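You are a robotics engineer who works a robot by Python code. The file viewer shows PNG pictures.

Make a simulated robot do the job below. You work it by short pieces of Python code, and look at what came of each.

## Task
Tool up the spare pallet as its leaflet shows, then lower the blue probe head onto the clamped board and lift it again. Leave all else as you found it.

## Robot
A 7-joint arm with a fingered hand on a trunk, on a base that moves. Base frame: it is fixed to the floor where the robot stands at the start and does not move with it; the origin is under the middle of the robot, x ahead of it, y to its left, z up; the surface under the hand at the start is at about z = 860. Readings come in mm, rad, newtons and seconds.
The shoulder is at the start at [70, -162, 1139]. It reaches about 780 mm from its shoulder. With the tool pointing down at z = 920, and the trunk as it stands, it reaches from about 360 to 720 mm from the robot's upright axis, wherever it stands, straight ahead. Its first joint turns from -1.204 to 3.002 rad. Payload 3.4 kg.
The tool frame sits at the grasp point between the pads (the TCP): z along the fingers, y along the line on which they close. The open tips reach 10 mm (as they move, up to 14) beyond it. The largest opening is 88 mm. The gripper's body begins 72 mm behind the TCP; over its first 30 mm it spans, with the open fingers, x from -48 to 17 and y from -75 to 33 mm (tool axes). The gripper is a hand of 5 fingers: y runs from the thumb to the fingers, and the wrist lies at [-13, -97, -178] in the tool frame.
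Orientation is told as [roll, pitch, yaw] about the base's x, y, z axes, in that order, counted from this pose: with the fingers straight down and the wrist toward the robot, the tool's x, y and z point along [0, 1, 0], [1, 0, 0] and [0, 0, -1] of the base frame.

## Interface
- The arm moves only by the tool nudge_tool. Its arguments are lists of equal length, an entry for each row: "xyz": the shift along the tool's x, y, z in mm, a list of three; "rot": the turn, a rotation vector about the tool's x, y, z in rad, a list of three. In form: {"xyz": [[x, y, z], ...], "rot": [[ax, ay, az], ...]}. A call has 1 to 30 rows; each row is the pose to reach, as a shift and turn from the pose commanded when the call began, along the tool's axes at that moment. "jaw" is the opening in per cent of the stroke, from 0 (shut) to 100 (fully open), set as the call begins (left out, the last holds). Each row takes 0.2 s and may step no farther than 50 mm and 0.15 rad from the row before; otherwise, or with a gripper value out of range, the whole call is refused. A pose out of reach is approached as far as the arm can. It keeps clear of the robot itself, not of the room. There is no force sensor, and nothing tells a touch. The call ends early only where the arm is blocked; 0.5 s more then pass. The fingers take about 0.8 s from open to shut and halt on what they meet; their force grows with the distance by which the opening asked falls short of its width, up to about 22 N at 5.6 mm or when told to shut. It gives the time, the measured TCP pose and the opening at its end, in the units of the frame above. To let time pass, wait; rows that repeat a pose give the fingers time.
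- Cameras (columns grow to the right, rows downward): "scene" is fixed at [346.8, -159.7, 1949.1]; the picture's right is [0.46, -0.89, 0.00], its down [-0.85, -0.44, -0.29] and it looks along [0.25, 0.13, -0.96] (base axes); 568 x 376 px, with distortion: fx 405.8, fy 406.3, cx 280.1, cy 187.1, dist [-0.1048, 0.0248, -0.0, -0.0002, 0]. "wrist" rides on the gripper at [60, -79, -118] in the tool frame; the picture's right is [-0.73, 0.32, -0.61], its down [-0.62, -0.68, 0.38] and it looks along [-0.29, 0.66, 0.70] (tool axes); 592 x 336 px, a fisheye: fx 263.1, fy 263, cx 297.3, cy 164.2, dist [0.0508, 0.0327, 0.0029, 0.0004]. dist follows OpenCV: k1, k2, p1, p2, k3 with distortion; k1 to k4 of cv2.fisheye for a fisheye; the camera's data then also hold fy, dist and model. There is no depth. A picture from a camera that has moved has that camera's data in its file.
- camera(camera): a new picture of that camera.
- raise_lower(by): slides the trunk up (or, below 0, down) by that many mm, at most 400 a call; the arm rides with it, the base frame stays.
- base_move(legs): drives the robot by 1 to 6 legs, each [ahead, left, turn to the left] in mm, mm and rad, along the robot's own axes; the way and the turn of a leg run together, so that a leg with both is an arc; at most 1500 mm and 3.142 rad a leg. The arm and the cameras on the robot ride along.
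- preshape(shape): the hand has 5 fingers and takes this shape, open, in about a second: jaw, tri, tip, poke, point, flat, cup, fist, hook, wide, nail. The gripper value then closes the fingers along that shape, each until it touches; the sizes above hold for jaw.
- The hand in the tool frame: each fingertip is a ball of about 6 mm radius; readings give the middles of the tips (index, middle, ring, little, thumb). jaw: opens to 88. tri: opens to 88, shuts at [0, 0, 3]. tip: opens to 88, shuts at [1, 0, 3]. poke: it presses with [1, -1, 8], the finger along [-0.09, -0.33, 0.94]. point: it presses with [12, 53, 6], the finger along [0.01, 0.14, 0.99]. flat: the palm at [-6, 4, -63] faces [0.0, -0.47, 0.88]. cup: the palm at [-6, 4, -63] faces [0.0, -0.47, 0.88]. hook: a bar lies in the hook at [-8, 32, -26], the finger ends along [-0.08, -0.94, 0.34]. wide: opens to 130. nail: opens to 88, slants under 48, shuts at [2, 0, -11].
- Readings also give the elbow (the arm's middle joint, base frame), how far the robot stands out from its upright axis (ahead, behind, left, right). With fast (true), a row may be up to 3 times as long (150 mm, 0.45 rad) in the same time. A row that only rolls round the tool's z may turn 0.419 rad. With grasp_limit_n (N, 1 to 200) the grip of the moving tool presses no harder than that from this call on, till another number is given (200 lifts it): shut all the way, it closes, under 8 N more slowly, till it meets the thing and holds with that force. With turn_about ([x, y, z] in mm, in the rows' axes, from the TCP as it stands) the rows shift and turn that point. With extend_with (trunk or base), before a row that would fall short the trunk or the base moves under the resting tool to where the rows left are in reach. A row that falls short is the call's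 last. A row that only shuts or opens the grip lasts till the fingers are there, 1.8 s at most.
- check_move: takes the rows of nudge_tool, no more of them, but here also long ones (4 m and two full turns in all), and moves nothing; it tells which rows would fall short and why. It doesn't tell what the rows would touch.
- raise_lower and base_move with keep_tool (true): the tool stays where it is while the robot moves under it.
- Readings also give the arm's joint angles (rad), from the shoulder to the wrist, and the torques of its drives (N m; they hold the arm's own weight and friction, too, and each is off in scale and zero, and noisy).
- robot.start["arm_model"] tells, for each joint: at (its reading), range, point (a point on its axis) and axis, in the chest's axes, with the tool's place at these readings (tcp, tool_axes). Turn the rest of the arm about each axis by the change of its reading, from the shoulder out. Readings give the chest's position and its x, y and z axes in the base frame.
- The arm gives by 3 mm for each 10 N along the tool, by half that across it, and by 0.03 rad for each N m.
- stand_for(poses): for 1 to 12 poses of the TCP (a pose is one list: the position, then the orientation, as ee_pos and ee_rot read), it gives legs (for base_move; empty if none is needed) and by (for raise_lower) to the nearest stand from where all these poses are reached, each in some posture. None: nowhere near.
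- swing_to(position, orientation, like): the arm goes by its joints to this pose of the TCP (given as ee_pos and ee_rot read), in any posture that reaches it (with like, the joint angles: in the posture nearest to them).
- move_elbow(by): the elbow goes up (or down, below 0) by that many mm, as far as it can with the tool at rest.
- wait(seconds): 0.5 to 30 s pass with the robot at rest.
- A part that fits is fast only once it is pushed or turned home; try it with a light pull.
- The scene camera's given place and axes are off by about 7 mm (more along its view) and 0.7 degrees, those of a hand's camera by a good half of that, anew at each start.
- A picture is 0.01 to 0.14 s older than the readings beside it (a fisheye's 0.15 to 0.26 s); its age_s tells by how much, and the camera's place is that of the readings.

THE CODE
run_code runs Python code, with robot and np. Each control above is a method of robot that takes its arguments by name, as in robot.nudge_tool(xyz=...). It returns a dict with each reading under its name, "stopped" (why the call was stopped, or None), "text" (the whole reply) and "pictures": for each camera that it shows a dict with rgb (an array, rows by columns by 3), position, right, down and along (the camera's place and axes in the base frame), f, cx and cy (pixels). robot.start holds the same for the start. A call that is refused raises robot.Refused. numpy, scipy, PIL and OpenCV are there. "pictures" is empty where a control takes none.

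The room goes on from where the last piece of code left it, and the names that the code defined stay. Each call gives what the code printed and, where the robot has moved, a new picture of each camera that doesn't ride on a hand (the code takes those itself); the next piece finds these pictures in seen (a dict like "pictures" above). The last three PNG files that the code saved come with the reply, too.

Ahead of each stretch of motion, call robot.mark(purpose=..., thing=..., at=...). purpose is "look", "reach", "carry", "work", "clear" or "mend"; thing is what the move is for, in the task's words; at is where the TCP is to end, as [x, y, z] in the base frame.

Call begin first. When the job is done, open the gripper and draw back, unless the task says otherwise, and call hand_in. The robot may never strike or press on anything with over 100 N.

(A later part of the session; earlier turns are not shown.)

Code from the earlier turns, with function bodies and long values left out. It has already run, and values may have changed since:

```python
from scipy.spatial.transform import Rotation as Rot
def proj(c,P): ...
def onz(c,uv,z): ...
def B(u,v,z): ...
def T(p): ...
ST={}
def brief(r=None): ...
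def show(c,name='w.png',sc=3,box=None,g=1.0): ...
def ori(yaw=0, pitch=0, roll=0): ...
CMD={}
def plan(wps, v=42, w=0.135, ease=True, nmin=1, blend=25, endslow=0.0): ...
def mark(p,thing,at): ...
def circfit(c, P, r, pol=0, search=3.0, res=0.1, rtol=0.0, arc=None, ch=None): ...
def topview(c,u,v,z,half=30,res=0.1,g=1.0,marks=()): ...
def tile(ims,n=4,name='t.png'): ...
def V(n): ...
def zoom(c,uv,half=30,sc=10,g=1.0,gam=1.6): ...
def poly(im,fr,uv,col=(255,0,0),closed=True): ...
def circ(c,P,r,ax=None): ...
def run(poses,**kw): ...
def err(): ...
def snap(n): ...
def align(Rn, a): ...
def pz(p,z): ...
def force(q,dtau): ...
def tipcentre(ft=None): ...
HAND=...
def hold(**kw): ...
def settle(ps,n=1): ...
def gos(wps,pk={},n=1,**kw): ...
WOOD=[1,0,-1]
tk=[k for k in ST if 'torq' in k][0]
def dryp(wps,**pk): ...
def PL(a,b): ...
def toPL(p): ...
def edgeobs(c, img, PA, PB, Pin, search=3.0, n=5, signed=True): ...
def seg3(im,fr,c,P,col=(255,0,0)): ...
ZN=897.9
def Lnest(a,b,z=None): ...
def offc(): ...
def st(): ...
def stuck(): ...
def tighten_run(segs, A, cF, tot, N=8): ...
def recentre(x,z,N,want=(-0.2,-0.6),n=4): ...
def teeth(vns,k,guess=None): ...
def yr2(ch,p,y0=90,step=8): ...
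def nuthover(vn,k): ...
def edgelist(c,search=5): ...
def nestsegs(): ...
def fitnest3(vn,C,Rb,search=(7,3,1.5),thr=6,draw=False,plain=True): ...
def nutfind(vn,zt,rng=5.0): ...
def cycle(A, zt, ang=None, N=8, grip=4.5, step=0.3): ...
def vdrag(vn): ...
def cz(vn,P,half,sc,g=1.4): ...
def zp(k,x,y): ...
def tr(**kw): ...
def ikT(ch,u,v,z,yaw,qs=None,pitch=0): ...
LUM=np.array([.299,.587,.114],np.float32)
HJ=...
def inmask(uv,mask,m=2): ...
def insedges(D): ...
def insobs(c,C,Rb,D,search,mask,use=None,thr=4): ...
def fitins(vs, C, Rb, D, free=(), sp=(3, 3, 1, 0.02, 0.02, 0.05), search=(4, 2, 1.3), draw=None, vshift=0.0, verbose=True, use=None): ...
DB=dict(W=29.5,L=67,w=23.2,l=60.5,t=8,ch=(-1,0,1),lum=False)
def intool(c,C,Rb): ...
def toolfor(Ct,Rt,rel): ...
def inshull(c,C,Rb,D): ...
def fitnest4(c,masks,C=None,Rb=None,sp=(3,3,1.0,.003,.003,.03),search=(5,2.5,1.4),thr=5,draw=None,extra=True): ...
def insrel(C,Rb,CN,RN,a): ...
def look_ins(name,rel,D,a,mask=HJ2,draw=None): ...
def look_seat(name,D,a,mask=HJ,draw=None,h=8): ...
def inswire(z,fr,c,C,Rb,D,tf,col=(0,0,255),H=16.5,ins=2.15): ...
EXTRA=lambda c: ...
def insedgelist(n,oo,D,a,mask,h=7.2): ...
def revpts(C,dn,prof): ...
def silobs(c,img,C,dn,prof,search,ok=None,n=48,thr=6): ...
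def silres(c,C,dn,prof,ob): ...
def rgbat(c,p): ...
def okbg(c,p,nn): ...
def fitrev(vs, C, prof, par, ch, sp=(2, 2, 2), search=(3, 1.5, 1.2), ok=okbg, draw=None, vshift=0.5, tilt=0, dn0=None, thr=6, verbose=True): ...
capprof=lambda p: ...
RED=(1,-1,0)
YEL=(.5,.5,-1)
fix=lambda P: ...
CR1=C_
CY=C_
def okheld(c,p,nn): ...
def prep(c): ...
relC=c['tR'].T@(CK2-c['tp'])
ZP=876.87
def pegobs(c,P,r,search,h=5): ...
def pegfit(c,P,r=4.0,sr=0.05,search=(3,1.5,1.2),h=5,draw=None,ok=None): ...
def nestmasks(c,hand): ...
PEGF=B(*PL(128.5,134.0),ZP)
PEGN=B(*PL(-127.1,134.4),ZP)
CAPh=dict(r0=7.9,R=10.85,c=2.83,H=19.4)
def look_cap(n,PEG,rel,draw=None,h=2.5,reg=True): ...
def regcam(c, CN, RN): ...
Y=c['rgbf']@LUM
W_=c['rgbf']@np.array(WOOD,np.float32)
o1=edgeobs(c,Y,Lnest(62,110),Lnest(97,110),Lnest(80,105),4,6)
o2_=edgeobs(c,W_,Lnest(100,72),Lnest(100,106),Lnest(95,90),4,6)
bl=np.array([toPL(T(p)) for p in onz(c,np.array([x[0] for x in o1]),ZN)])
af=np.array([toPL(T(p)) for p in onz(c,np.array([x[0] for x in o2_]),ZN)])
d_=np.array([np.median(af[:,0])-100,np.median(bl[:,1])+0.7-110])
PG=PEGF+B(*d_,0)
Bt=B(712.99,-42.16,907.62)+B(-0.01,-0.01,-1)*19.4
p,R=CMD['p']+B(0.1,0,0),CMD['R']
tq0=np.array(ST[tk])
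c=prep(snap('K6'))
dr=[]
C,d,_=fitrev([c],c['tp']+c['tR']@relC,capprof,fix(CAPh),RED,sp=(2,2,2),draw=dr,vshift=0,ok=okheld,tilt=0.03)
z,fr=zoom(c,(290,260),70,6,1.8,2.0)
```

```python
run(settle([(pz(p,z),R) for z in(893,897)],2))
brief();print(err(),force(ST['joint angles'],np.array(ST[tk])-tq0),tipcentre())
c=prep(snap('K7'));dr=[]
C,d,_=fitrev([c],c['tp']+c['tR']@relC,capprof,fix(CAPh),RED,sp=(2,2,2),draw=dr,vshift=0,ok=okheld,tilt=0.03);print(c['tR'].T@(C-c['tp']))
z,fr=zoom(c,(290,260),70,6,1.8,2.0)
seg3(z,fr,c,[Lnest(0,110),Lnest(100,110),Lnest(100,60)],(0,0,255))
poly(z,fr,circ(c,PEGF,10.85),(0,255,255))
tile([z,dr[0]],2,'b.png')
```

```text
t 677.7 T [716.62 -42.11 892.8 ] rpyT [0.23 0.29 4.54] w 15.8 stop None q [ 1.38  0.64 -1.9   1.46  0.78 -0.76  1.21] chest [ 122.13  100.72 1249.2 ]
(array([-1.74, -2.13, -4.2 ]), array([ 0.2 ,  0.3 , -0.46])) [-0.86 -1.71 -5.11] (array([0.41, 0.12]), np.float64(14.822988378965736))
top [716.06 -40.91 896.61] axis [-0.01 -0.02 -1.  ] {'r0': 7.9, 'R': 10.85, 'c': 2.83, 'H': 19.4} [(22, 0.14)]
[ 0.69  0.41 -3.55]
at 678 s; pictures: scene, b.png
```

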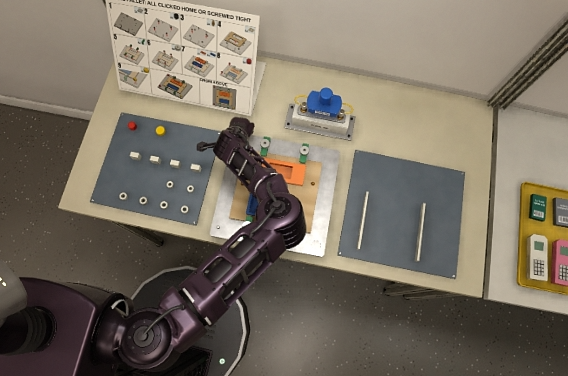

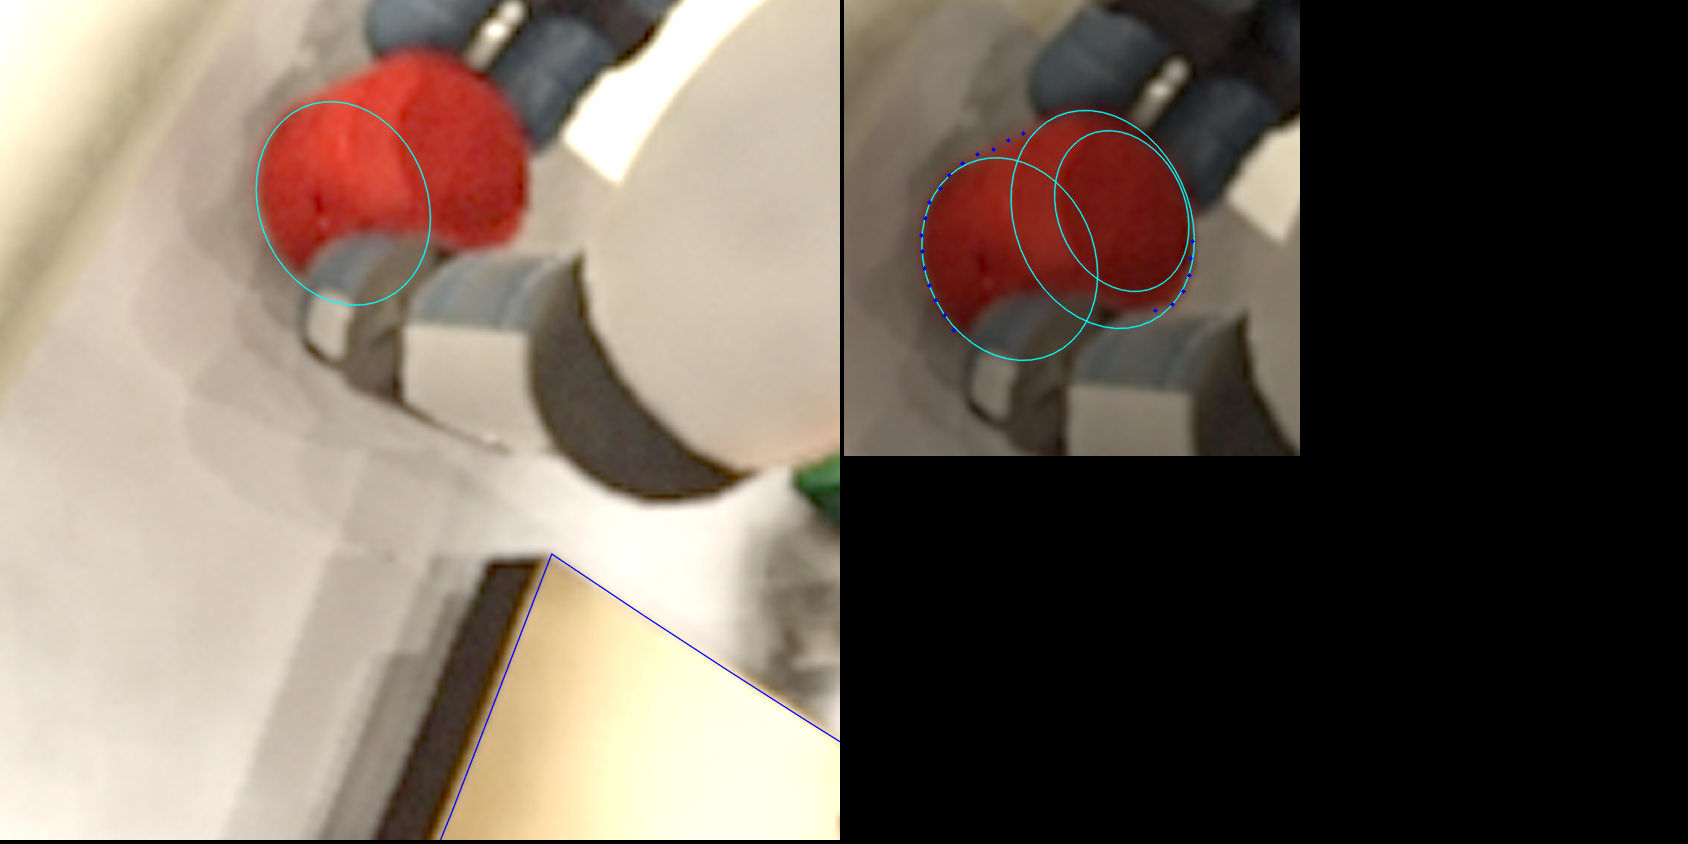

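```python
mark('clear','red cap',pz(p,925))
run([(pz(p,894),R),(pz(p,895),R)],jaw=45,grasp_limit_n=20)
Rg=ori(50);tg=pz(CR1,883.5)+B(1.2,1.0,0)
mark('reach','red cap',tg)
gos([(pz(p,925),R),(pz(tg,928)-B(0,30,0),Rg),(pz(tg,912),Rg),(tg,Rg)],pk=dict(v=40,endslow=2.5,blend=18),n=1)
brief();print(err())
c=snap('L1');dr=[]
C,d,pv=fitrev([prep(c)],CR1,capprof,fix(CAPh),RED,sp=(2,2,.5),draw=dr,vshift=0,ok=okheld);print(c['tR'].T@(C-c['tp']));CL1=C
tile(dr,1)
```

```text
t 681.7 T [692.65 276.45 881.3 ] rpyT [ 0.17  0.34 49.86] w 39.4 stop None q [ 1.23 -0.12 -1.7   0.79  1.29 -0.64  0.15] chest [ 121.26  103.65 1247.6 ]
(array([-2.22, -1.45, -2.2 ]), array([-0.15,  0.35, -0.14]))
top [693.   276.68 886.52] axis [ 0.  0. -1.] {'r0': 7.9, 'R': 10.85, 'c': 2.83, 'H': 19.4} [(47, 0.11)]
[-0.29  0.67 -4.73]
at 682 s; pictures: scene, t.png
```

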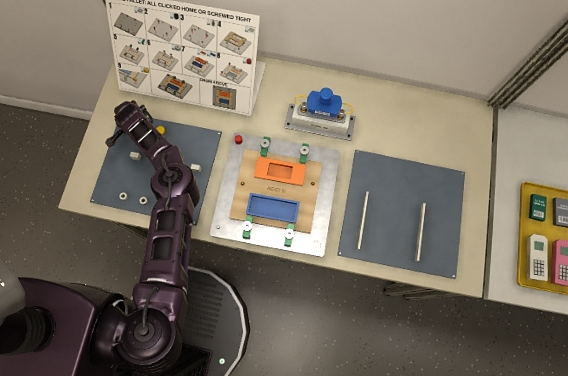

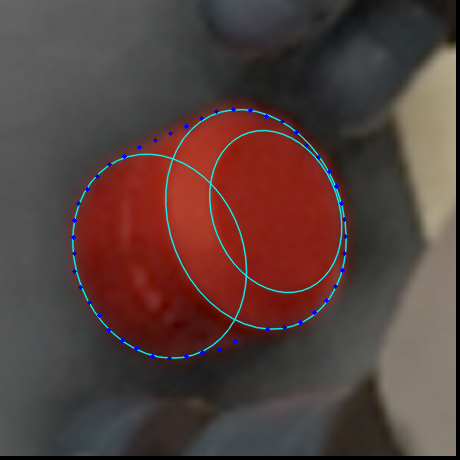

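```python
hold(jaw=0,grasp_limit_n=7);print(ST['width'],tipcentre())
c=prep(snap('L2'));dr=[]
C,d,_=fitrev([c],CL1,capprof,fix(CAPh),RED,sp=(2,2,.1),draw=dr,vshift=0,ok=okheld,tilt=0.01)
relC=c['tR'].T@(C-c['tp']);print(relC)
p,R=CMD['p'].copy(),CMD['R'].copy();Rh=ori(62)
ph=PEGN+[0,0,9+6.5+19.4]-Rh@relC
mark('carry','red cap',ph-[0,0,15])
wp=[(pz(p,925),R),(pz(ph,928)+B(20,30,0),Rh),(pz(ph,922),Rh),(ph,Rh)];print(dryp(wp)[:100])
gos(wp,pk=dict(v=40,endslow=1.5,blend=18),n=2)
c=snap('L3');show(c,'a.png',2);brief();print(err(),tipcentre())
dr=[];C,d,P=look_cap('L3',PEGN,relC,dr);tile(dr,2)
```

```text
16.1 (array([ 0.69, -1.54]), np.float64(15.196704044543374))
top [690.33 274.77 886.53] axis [ 0. -0. -1.] {'r0': 7.9, 'R': 10.85, 'c': 2.83, 'H': 19.4} [(22, 0.11)]
[ 0.08 -2.63 -4.37]
every row is in reach
fingertips at the last pose, as now bent (base frame): [[452.0, 84.0, 904.0], 
t 687.5 T [458.09 -49.14 908.5 ] rpyT [ 0.46  0.23 61.78] w 15.2 stop None q [ 1.19  1.25 -1.83  2.27  0.99 -0.55  0.1 ] chest [ 120.59  101.55 1249.3 ]
(array([-3.3 , -0.55,  1.1 ]), array([ 0.01,  0.51, -0.22])) (array([ 1.  , -1.62]), np.float64(15.137871360384493))
nest [ 592.22 -181.    897.88] rpy [-0.  -0.   2.2] n 1 med 0.0 sd [0.77 1.5  0.72] [0.11 0.11 0.23]
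top [457.15 -50.64 912.77] axis [-0.01  0.02 -1.  ] {'r0': 7.9, 'R': 10.85, 'c': 2.83, 'H': 19.4} [(20, 0.07)]
rel [ 0.08 -1.69 -4.45] dz -0.02 peg [460.08 -50.88 876.85] 1 0.0 cap bottom - peg base [-3.22  0.55 16.53]
at 687 s; pictures: scene, a.png, t.png
```

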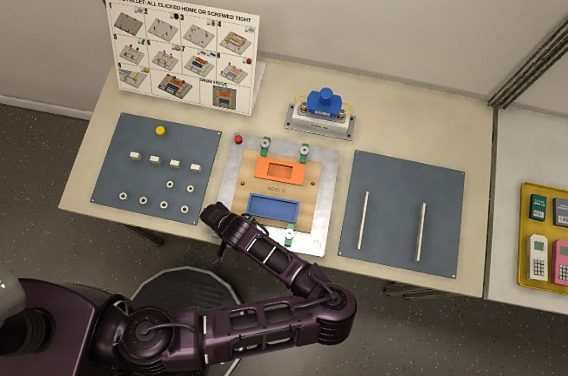

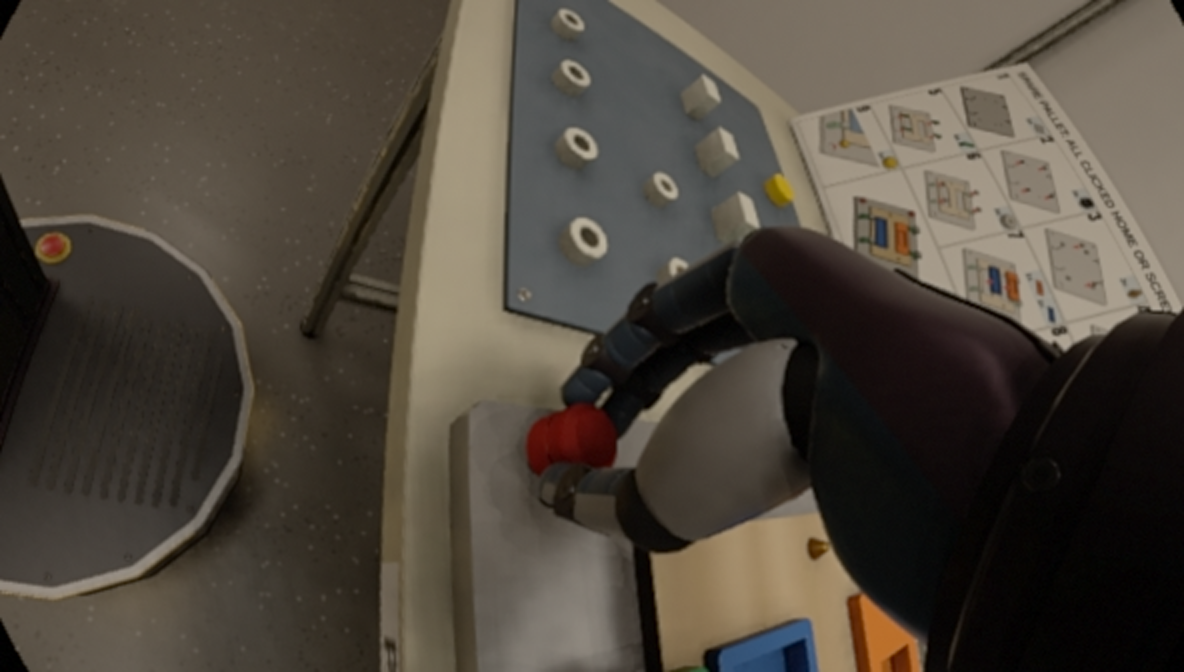

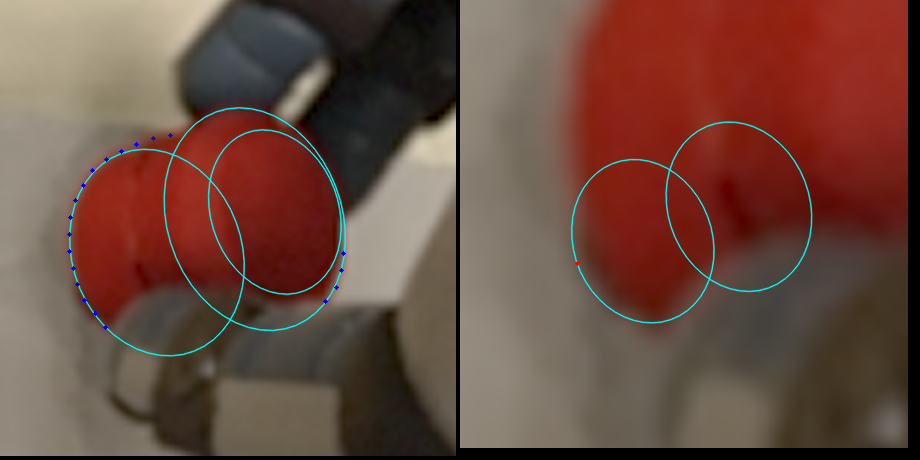

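```python
p=CMD['p']+B(3.3,-0.3,-1.0);R=CMD['R']
run(settle([(p,R)],2))
c=snap('L4');brief();print(err(),tipcentre())
dr=[];C,d,P=look_cap('L4',PEGN,relC,dr,reg=False)
c=V('L4');z,fr=zoom(c,(320,260),75,6,1.6,2.0)
seg3(z,fr,c,[Lnest(0,110),Lnest(-100,110),Lnest(-100,60)],(0,0,255))
poly(z,fr,circ(c,PEGN,4),(0,255,255))
tile([z]+dr[1:],2)
```

```text
t 688.2 T [461.27 -48.85 906.  ] rpyT [ 0.34  0.17 61.72] w 15.1 stop None q [ 1.19  1.24 -1.83  2.25  1.   -0.55  0.09] chest [ 120.47  101.48 1249.3 ]
(array([-3.42,  0.04, -0.4 ]), array([ 0.01,  0.38, -0.28])) (array([ 0.54, -2.01]), np.float64(14.709076943782547))
top [459.98 -50.91 911.14] axis [-0.01  0.01 -1.  ] {'r0': 7.9, 'R': 10.85, 'c': 2.83, 'H': 19.4} [(21, 0.08)]
rel [ 0.48 -1.94 -4.37] dz 0 peg [459.69 -50.33 876.87] 7 0.34 cap bottom - peg base [ 0.17 -0.41 14.87]
at 688 s; pictures: scene, t.png
```

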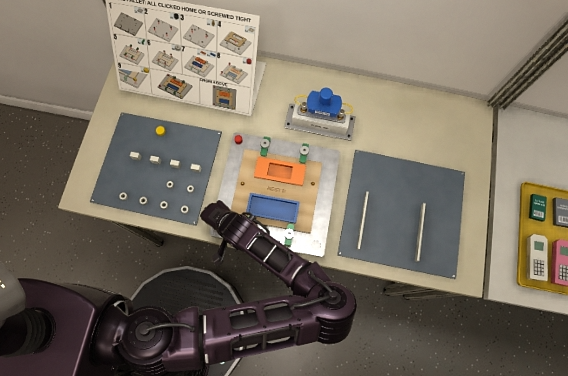

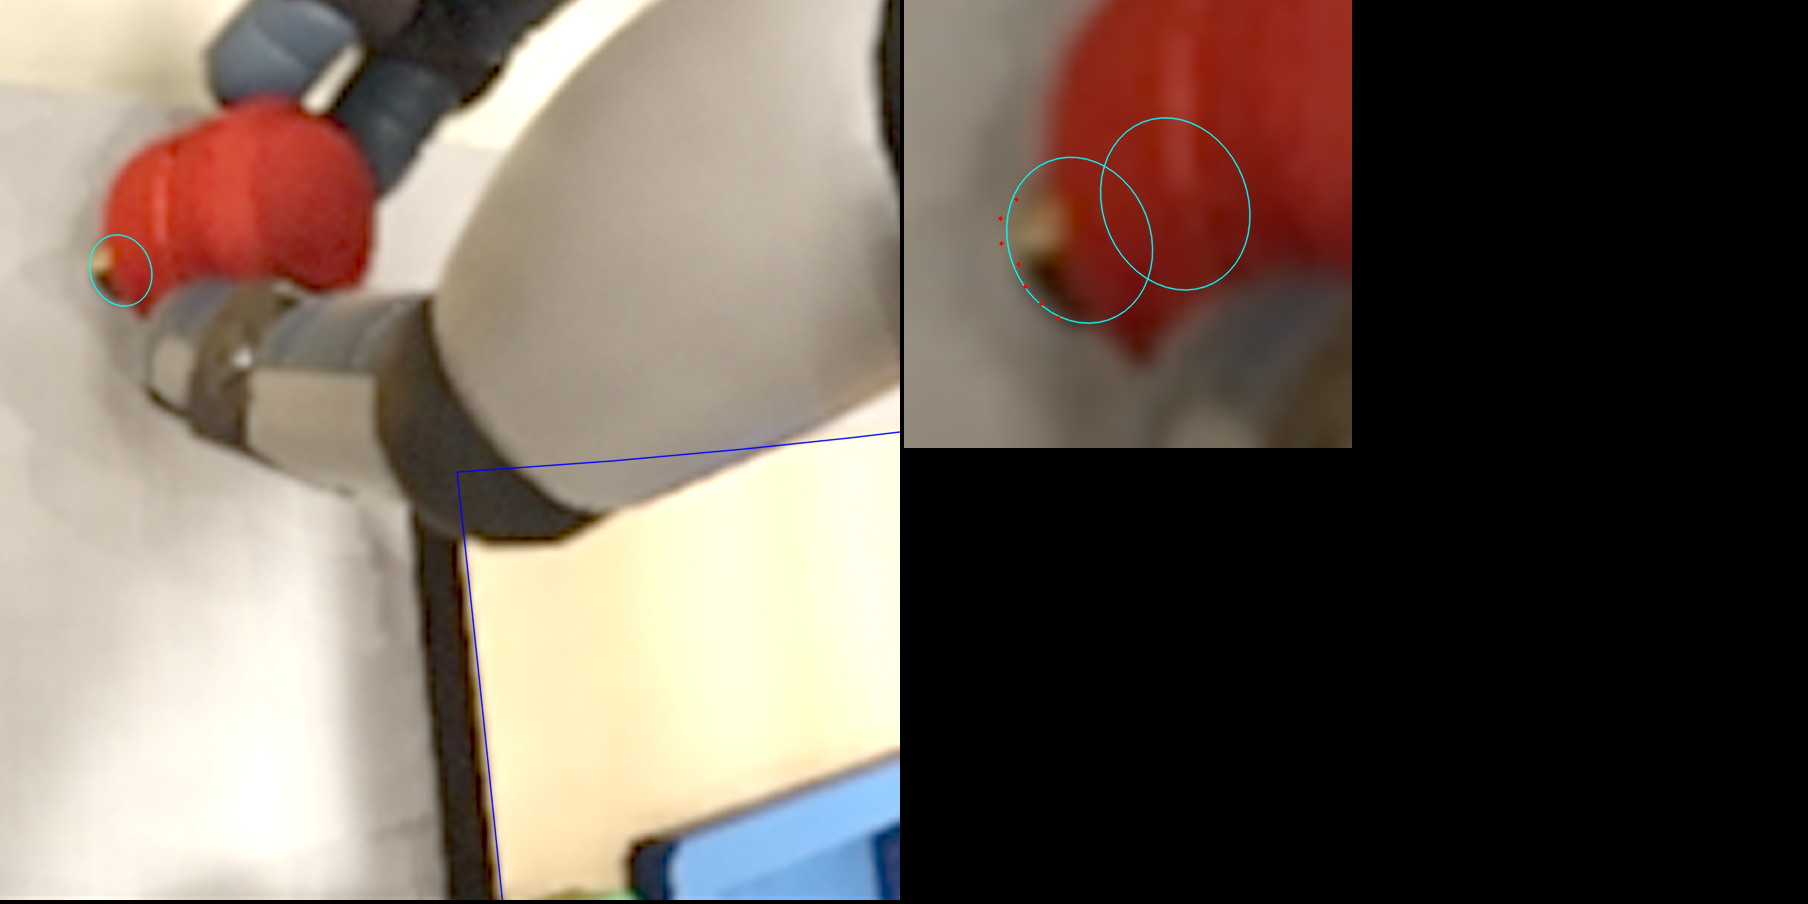

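```python
tq0=np.array(ST[tk]);p=p+B(-0.1,0.2,0)
run(settle([(pz(p,z),R) for z in(904,901.5,899,896.5,893.5)],1))
print(T(ST['ee_pos']),err()[0],force(ST['joint angles'],np.array(ST[tk])-tq0));tq0=np.array(ST[tk])
assert abs(err()[0][2])<3
mark('work','red cap',pz(p,890))
run(settle([(pz(p,z),R) for z in(890.5,887.3)],2))
brief();print(err(),force(ST['joint angles'],np.array(ST[tk])-tq0),tipcentre())
def capnow(n,PEG,rel):
    c=prep(snap(n));dr=[]
    C,d,_=fitrev([c],c['tp']+c['tR']@rel,capprof,fix(CAPh),RED,sp=(2,2,2),draw=dr,vshift=0,ok=okheld,tilt=0.03);print(c['tR'].T@(C-c['tp']))
    z,fr=zoom(c,(320,260),75,6,1.6,2.0)
    seg3(z,fr,c,[Lnest(0,110),Lnest(-100,110),Lnest(-100,60)],(0,0,255))
    poly(z,fr,circ(c,PEG,10.85),(0,255,255));tile([z,dr[0]],2,'b.png')
capnow('L5',PEGN,np.array([0.48,-1.94,-4.4]))
```

```text
[461.68 -49.27 894.  ] [-2.91 -0.58  0.5 ] [-1.05 -0.34  2.01]
t 690.4 T [462.46 -49.07 891.5 ] rpyT [ 0.23  0.   61.83] w 16.1 stop None q [ 1.2   1.22 -1.89  2.22  0.95 -0.5   0.12] chest [ 119.46  100.4  1245.8 ]
(array([-2.13, -0.37,  4.2 ]), array([ 0.11,  0.2 , -0.17])) [-0.02 -0.49  8.26] (array([ 1.31, -2.22]), np.float64(14.566642104049357))
top [460.93 -50.69 897.22] axis [ 0.   -0.01 -1.  ] {'r0': 7.9, 'R': 10.85, 'c': 2.83, 'H': 19.4} [(19, 0.07)]
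[ 0.21 -2.   -5.62]
at 690 s; pictures: scene, b.png
```

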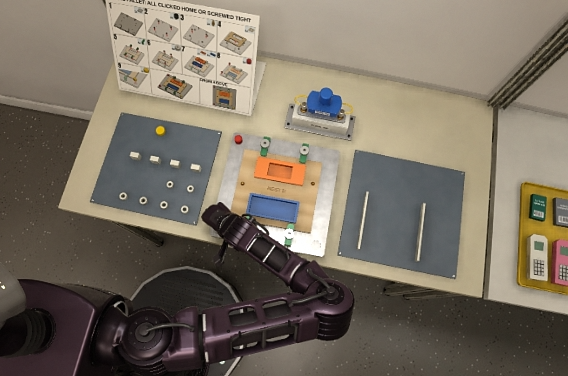

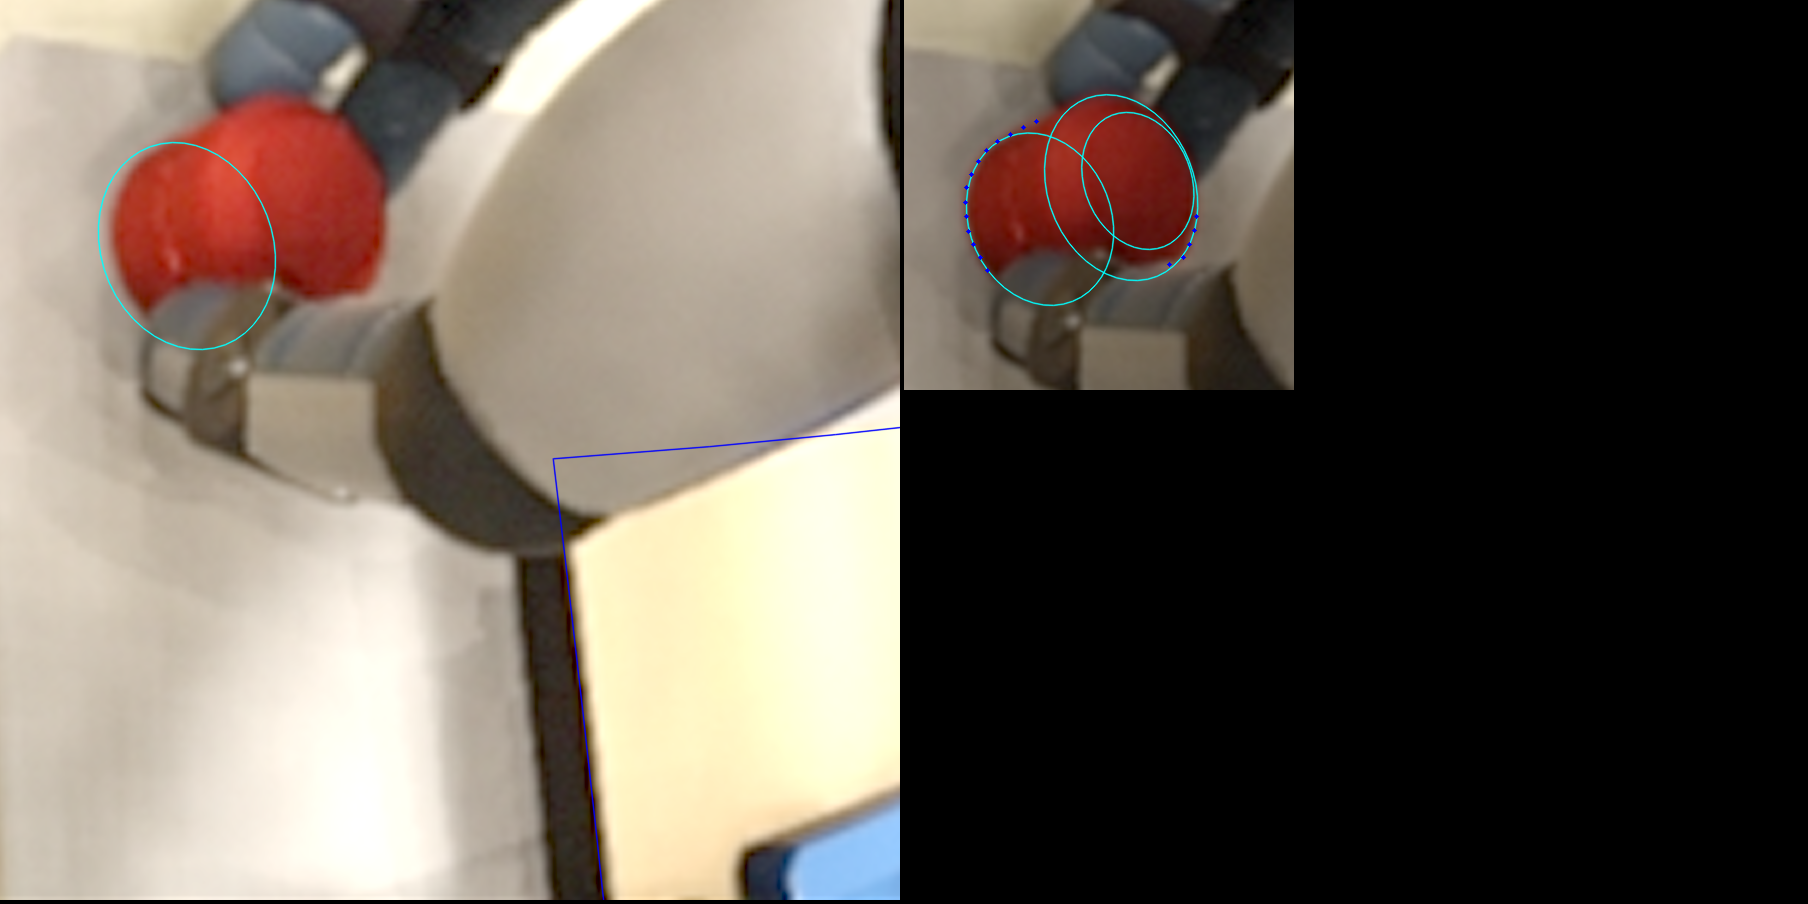

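```python
run(settle([(pz(p,z),R) for z in(892,896.5)],2))
brief();print(err(),force(ST['joint angles'],np.array(ST[tk])-tq0),tipcentre())
capnow('L6',PEGN,np.array([0.48,-1.94,-4.4]))
```

```text
t 691.3 T [461.17 -49.24 893.4 ] rpyT [ 0.4   0.11 61.83] w 14.5 stop None q [ 1.2   1.23 -1.88  2.23  0.96 -0.52  0.11] chest [ 120.6   100.82 1246.6 ]
(array([-3.42, -0.55, -3.1 ]), array([ 0.09,  0.41, -0.17])) [-0.78  0.42 -7.29] (array([ 1.22, -1.73]), np.float64(15.045851132255434))
top [460.03 -50.1  896.69] axis [ 0.01 -0.01 -1.  ] {'r0': 7.9, 'R': 10.85, 'c': 2.83, 'H': 19.4} [(21, 0.1)]
[ 0.71 -1.33 -3.13]
at 691 s; pictures: scene, b.png
```

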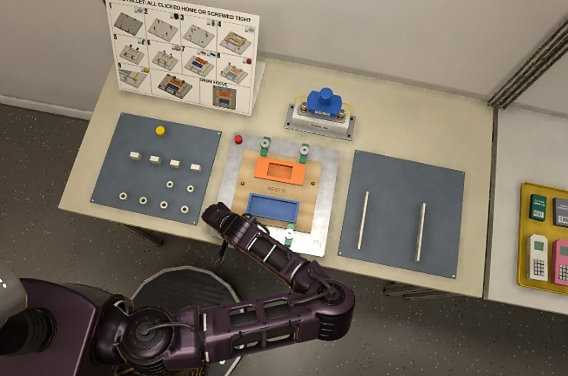

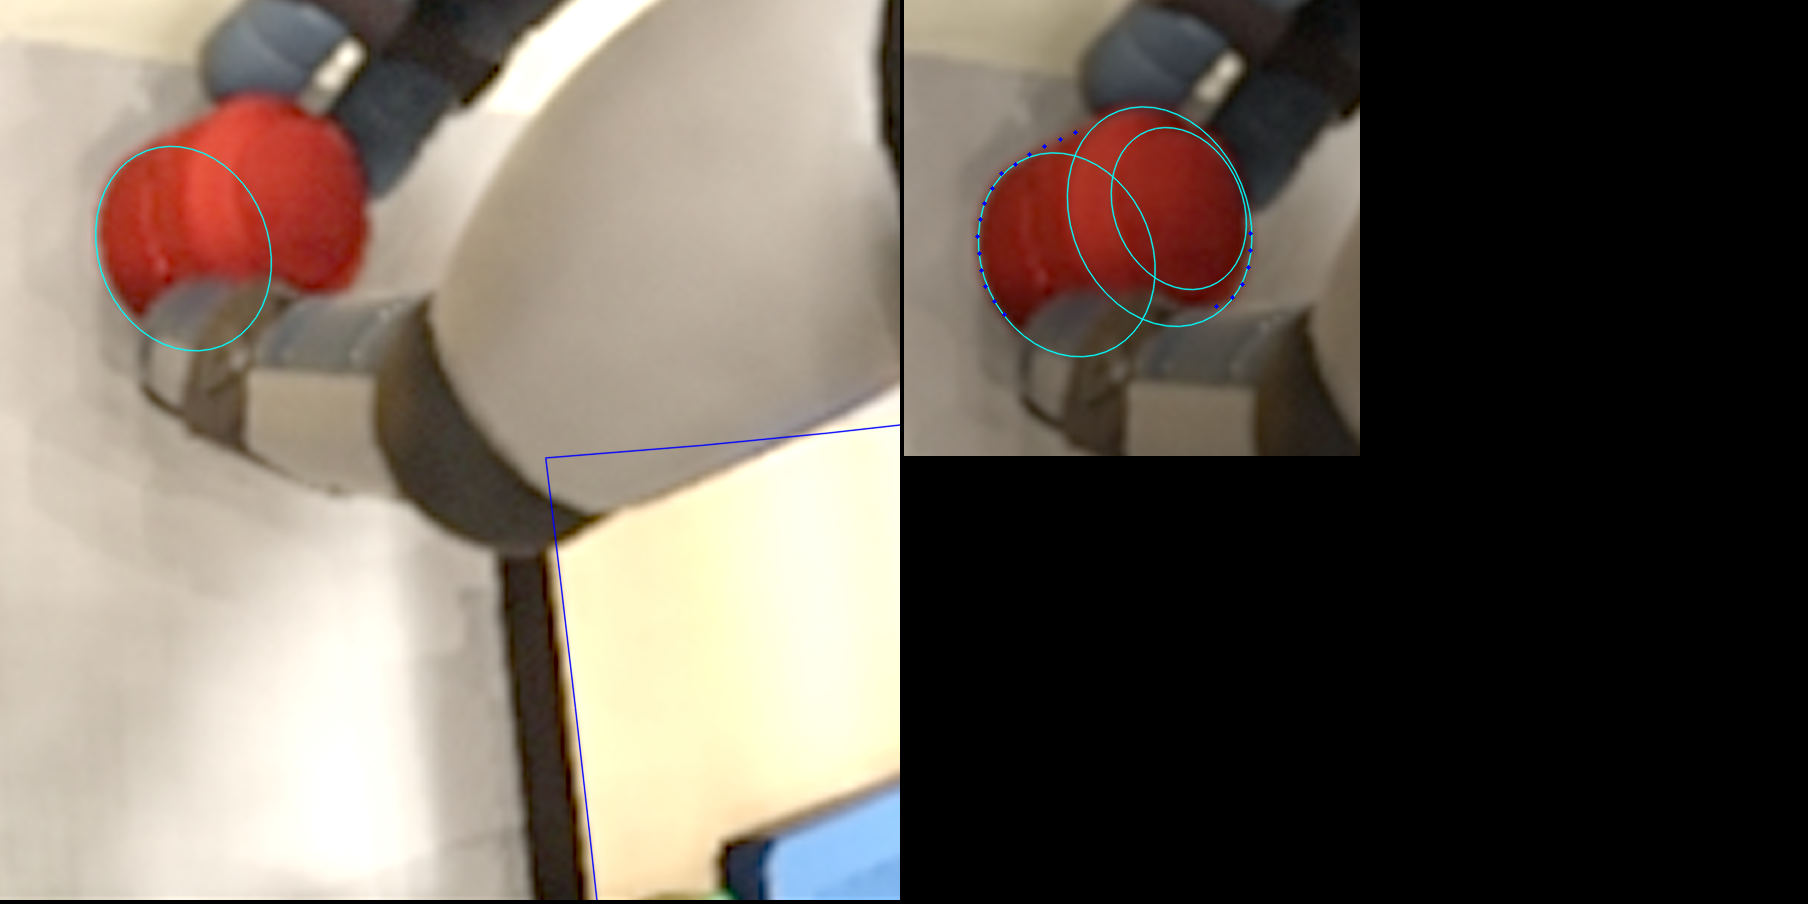

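```python
mark('clear','red cap',pz(p,925))
run([(pz(p,894),R),(pz(p,895),R)],jaw=48,grasp_limit_n=20)
Rg=ori(25);tg=pz(CY,881.0)+B(2.2,1.2,0)
mark('reach','yellow puck',tg)
wp=[(pz(p,925),R),(pz(tg,928)-B(25,25,0),Rg),(pz(tg,910),Rg),(tg,Rg)]
gos(wp,pk=dict(v=40,endslow=2.5,blend=18),n=1)
brief();print(err())
c=snap('M1');dr=[];PUCK=dict(r0=12.0,R=12.9,c=1.0,H=13.1)
C,d,pv=fitrev([prep(c)],CY,capprof,fix(PUCK),YEL,sp=(2,2,.6),draw=dr,vshift=0,ok=okheld);print(c['tR'].T@(C-c['tp']));CM1=C
tile(dr,1)
```

```text
t 696.2 T [699.65 190.92 880.1 ] rpyT [ 0.    0.29 25.05] w 42.3 stop None q [ 1.15  0.14 -1.57  1.18  0.72 -0.89  0.87] chest [ 120.64  101.74 1249.3 ]
(array([-0.75, -0.91, -0.9 ]), array([-0.12,  0.26,  0.05]))
top [698.63 190.49 880.63] axis [ 0.  0. -1.] {'r0': 12.0, 'R': 12.9, 'c': 1.0, 'H': 13.1} [(48, 0.1)]
[ 0.4  -0.74 -0.36]
at 696 s; pictures: scene, t.png
```

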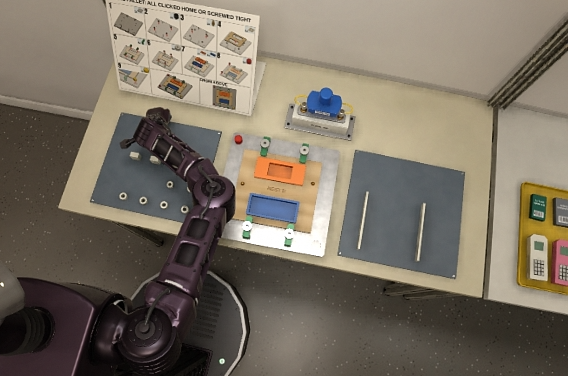

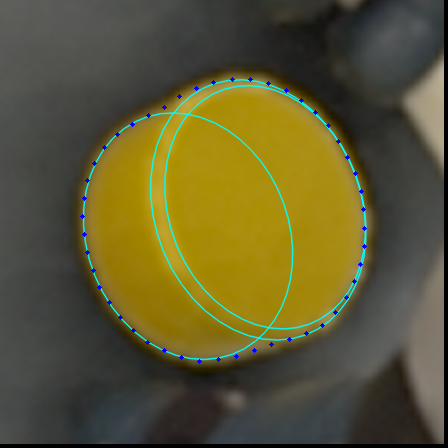

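```python
run([(CMD['p']-[0,0,1.3],CMD['R'])])
hold(jaw=0,grasp_limit_n=7);brief();print(tipcentre(),ST['fingertips'])
c=prep(snap('M2'));dr=[]
C,d,_=fitrev([c],pz(CM1,880.1),capprof,fix(PUCK),YEL,sp=(2,2,.4),draw=dr,vshift=0,ok=okheld,tilt=0.03)
relY=c['tR'].T@(C-c['tp']);print(relY)
# the recess in the picture taken at the right
c=V('I0b');CN,RN=fitnest4(c,[HJ]);rc=regcam(c,CN,RN)
P,r,s=circfit(rc,B(*PL(-126.2,-130),ZP),13.4,0,2.5,rtol=0.8);print(toPL(T(P)),r)
tile([dr[0],topview(rc,*T(P),22,0.1,1.0,[(*T(P)[:2],r)])],2)
```

```text
t 698.4 T [696.86 190.53 877.8 ] rpyT [ 0.    0.29 25.05] w 19.5 stop None q [ 1.15  0.14 -1.57  1.18  0.72 -0.89  0.87] chest [ 120.64  101.74 1249.3 ]
(array([ 0.12, -0.76]), np.float64(17.33790132289834)) [[8.7, 14.3, 2.9], [-7.1, 15.0, 3.2], [-20.8, -5.9, -50.2], [-29.8, -7.4, -55.1], [0.4, -18.1, 3.2]]
top [697.28 191.16 880.09] axis [ 0.   -0.01 -1.  ] {'r0': 12.0, 'R': 12.9, 'c': 1.0, 'H': 13.1} [(20, 0.09)]
[ 0.12 -0.06 -1.51]
nest [ 592.87 -182.01  897.48] rpy [0.04 0.05 2.02] n 78 med 0.14 sd [0.13 0.2  0.24] [0.08 0.09 0.07]
[-125.   -130.42] 13.481845641065968
at 698 s; pictures: scene, t.png
```

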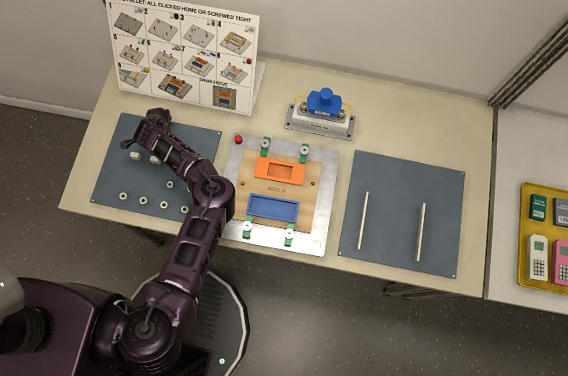

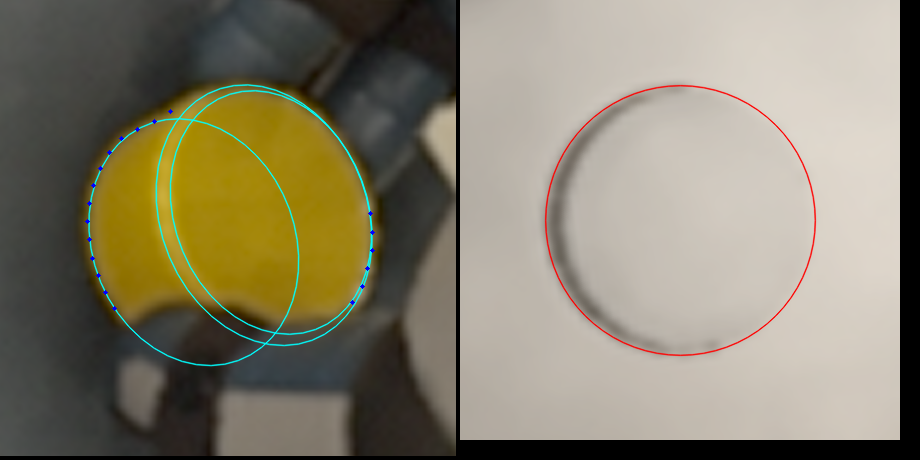

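```python
REC=B(*PL(-125.4,-130.3),ZP);p,R=CMD['p'].copy(),CMD['R'].copy();Rh=ori(-20)
ph=REC+[0,0,45+13.1]-Rh@relY
mark('carry','yellow puck',ph-[0,0,47])
wp=[(pz(p,925),R),(B(640,70,950),ori(12)),(pz(ph,952)+B(12,28,0),Rh),(ph,Rh)];print(dryp(wp)[:100])
gos(wp,pk=dict(v=42,endslow=1.0,blend=22),n=2)
c=snap('M3');show(c,'a.png',3);brief();print(err(),tipcentre())
```

```text
every row is in reach
fingertips at the last pose, as now bent (base frame): [[550.0, -177.0, 930.0]
t 703.1 T [ 468.41 -317.04  932.  ] rpyT [ -0.06   0.11 -19.87] w 19.2 stop None q [ 0.89  1.75 -1.52  2.15  0.52 -0.69  1.37] chest [ 119.98   99.64 1242.4 ]
(array([-3.55, -1.59, -1.46]), array([-0.01,  0.13,  0.13])) (array([-0.5, -0.9]), np.float64(17.21988516664299))
at 703 s; pictures: scene, a.png
```

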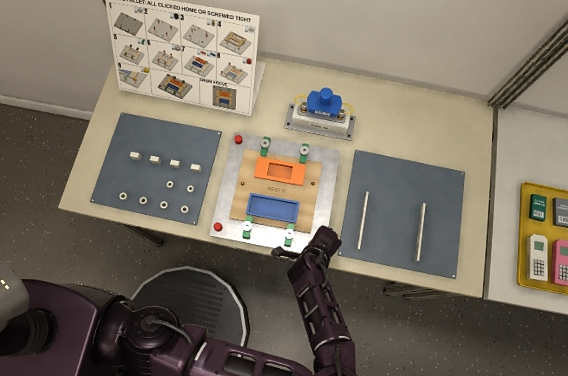

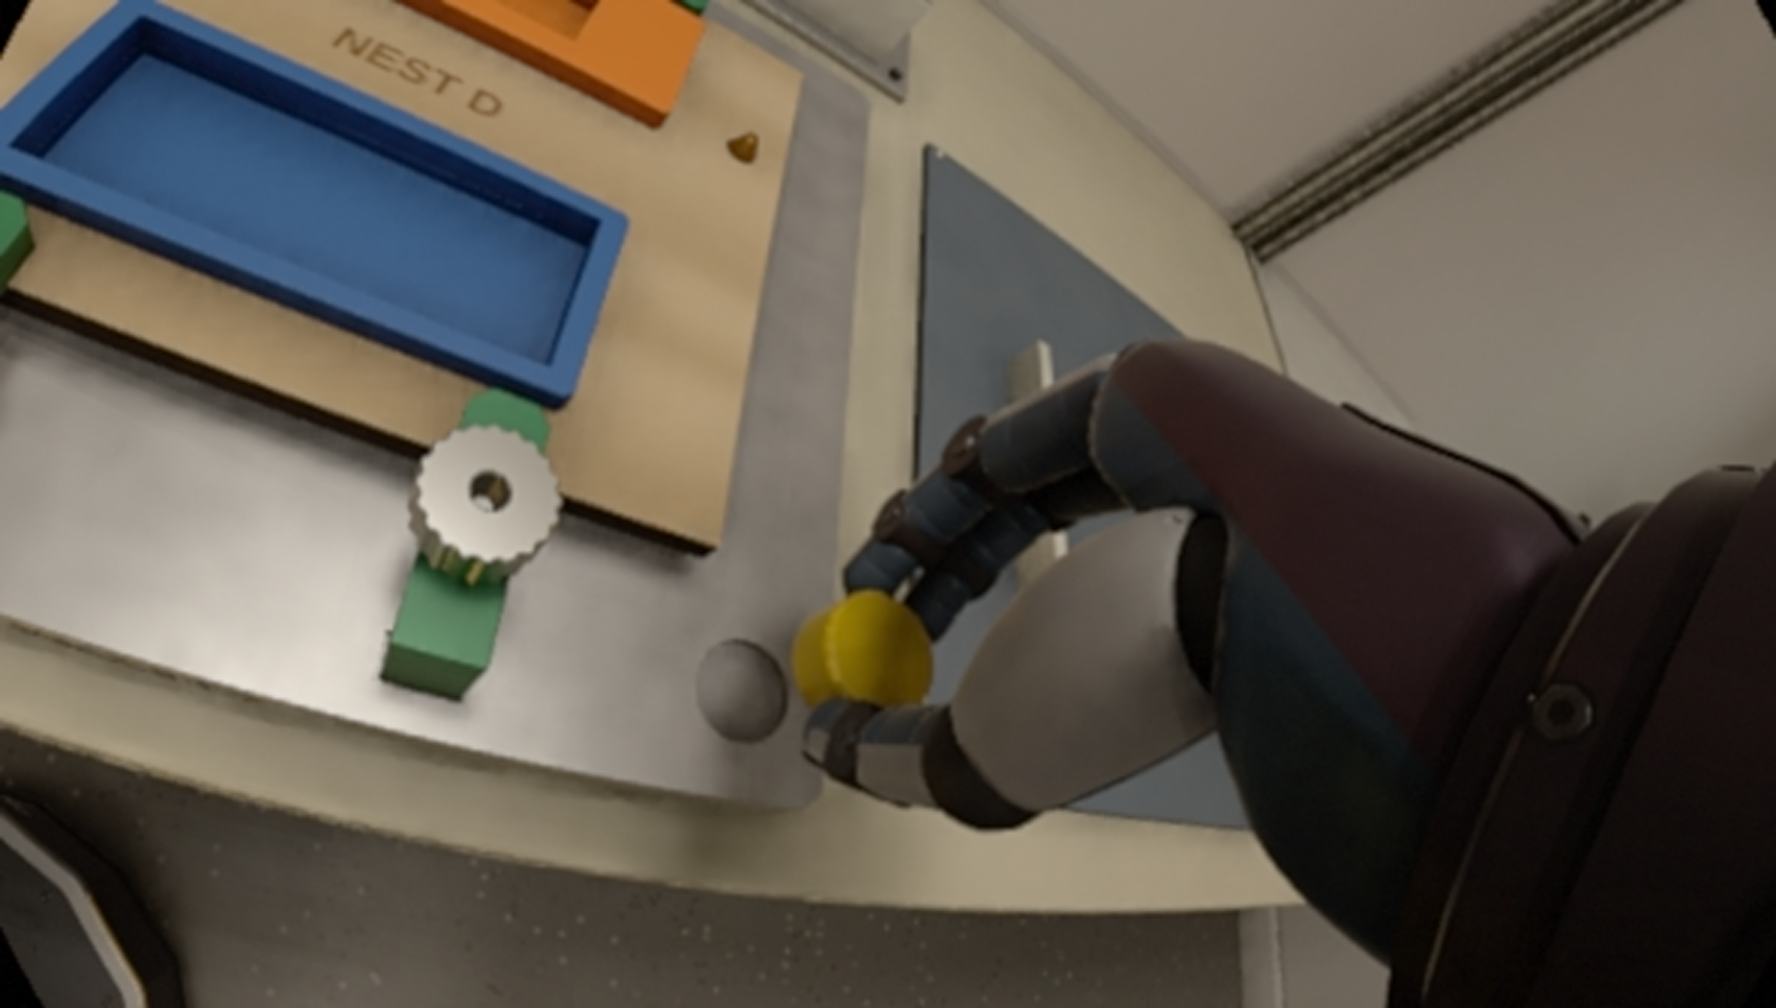

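```python
c=prep(V('M3'));CN,RN=fitnest4(c,nestmasks(c,HAND),sp=(3,3,1,.002,.002,.01));rc=regcam(c,CN,RN)
P,r,s=circfit(rc,REC,13.4,1,2.5,rtol=0.8);print('recess',toPL(T(P)),r)
dr=[topview(rc,*T(P),22,0.1,1.2,[(*T(P)[:2],r)])]
C,d,_=fitrev([c],c['tp']+c['tR']@relY,capprof,fix(PUCK),YEL,sp=(2,2,.4),draw=dr,vshift=0,ok=okheld,tilt=0.04)
print(c['tR'].T@(C-c['tp']),c['tR'].T@d)
Cb,Rb,_=fitins([(c,None)],CN+RN@[-52.45,0,7.2],RN,DB,sp=(.5,.5,4,.04,.04,.006),use=('near','far','left','right','pnear','pfar','pleft','pright'))
print('blue over nest',RN.T@(Cb-CN)+[52.45,0,0],np.degrees(Rot.from_matrix(RN.T@Rb).as_euler('xyz')))
tile(dr,2)
```

```text
nest [ 591.7  -181.25  897.34] rpy [0.03 0.03 2.21] n 20 med 0.01 sd [0.33 0.24 0.52] [0.11 0.11 0.08]
recess [-124.84 -130.79] 13.115882571361746
top [ 468.27 -317.54  933.12] axis [-0.02  0.02 -1.  ] {'r0': 12.0, 'R': 12.9, 'c': 1.0, 'H': 13.1} [(20, 0.13)]
[-0.37 -0.1  -1.02] [ 0.01 -0.02  1.  ]
insert [ 539.32 -183.46  904.69] rpy [0.05 0.18 2.36] {} sd [0.22 0.11 0.27] [0.28 0.2  0.21]
    [(0, 'near', 11, 0.09), (0, 'far', 11, 0.08), (0, 'left', 3, 0.06), (0, 'right', 6, -0.17), (0, 'pnear', 8, -0.18), (0, 'pfar', 8, 0.01), (0, 'pleft', 4, -0.01), (0, 'pright', 4, 0.11)]
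blue over nest [ 0.02 -0.18  7.32] [0.03 0.15 0.15]
at 703 s; pictures: t.png
```

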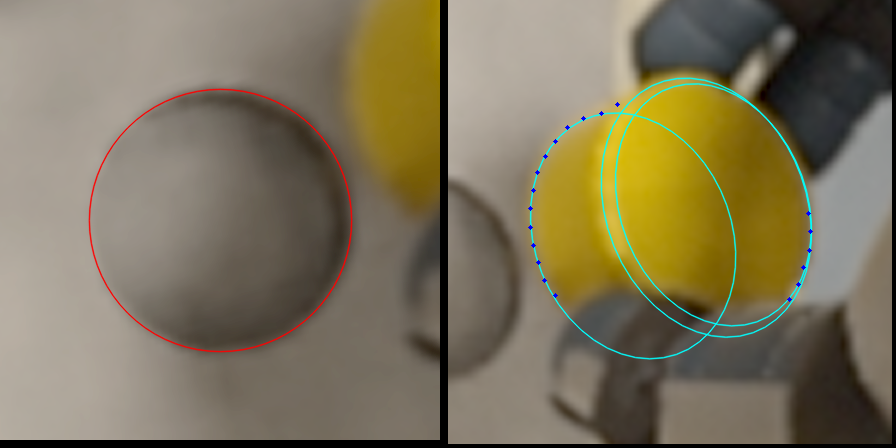

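```python
RECl=np.array([-124.9,-130.6]);nl=lambda a,b,z,CN,RN:CN+RN@[a,b+0.7,z-ZN]
Pt=nl(*RECl,ZP,CN,RN);Bt=C+d*13.1;print(T(Pt),T(Bt))
relY=c['tR'].T@(C-c['tp']);ax=c['tR'].T@d
R=align(CMD['R'],np.array([ax[0]*0.6,ax[1]*0.6,1]))
p=CMD['p']+(Pt+[0,0,3.0]-Bt)+(CMD['R']-R)@(relY+ax*13.1)
run(settle(plan([(p,R)],v=14,w=0.1),2))
def look_puck(n):
    c=prep(snap(n));dr=[]
    CN,RN=fitnest4(c,nestmasks(c,HAND),sp=(3,3,.7,.0015,.0015,.003))
    C,d,_=fitrev([c],c['tp']+c['tR']@relY,capprof,fix(PUCK),YEL,sp=(2,2,.4),draw=dr,vshift=0,ok=okheld,tilt=0.04)
    Pt=nl(*RECl,ZP,CN,RN);print('rel',c['tR'].T@(C-c['tp']),'bottom - recess',T(C+d*13.1-Pt))
    z,fr=zoom(c,proj(c,Pt+[0,0,4])[0],36,10,1.3,1.6);z0=z.copy();poly(z,fr,circ(c,Pt,13.3),(255,0,0));poly(z,fr,circ(c,C+d*13.1,12.9),(0,0,255))
    tile([z0,z],2);return C,d,Pt
C,d,Pt=look_puck('M4');brief();print(err());tq0=np.array(ST[tk])
```

```text
[ 471.89 -315.86  876.32] [ 468.03 -317.29  920.02]
nest [ 590.76 -179.8   897.81] rpy [0.02 0.02 2.23] n 16 med 0.03 sd [0.47 0.45 0.69] [0.08 0.08 0.08]
top [ 471.86 -314.62  892.5 ] axis [-0.02  0.08 -1.  ] {'r0': 12.0, 'R': 12.9, 'c': 1.0, 'H': 13.1} [(20, 0.19)]
rel [-0.93  0.09 -0.68] bottom - recess [0.6  0.84 2.66]
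t 704.7 T [ 472.31 -314.04  890.9 ] rpyT [ -0.52  -0.23 -20.04] w 18.6 stop None q [ 0.86  1.66 -1.6   2.07  0.34 -0.67  1.53] chest [ 120.07   99.62 1242.4 ]
(array([-3.38, -0.19, -1.86]), array([ 0.19,  0.54, -0.05]))
at 705 s; pictures: scene, t.png
```

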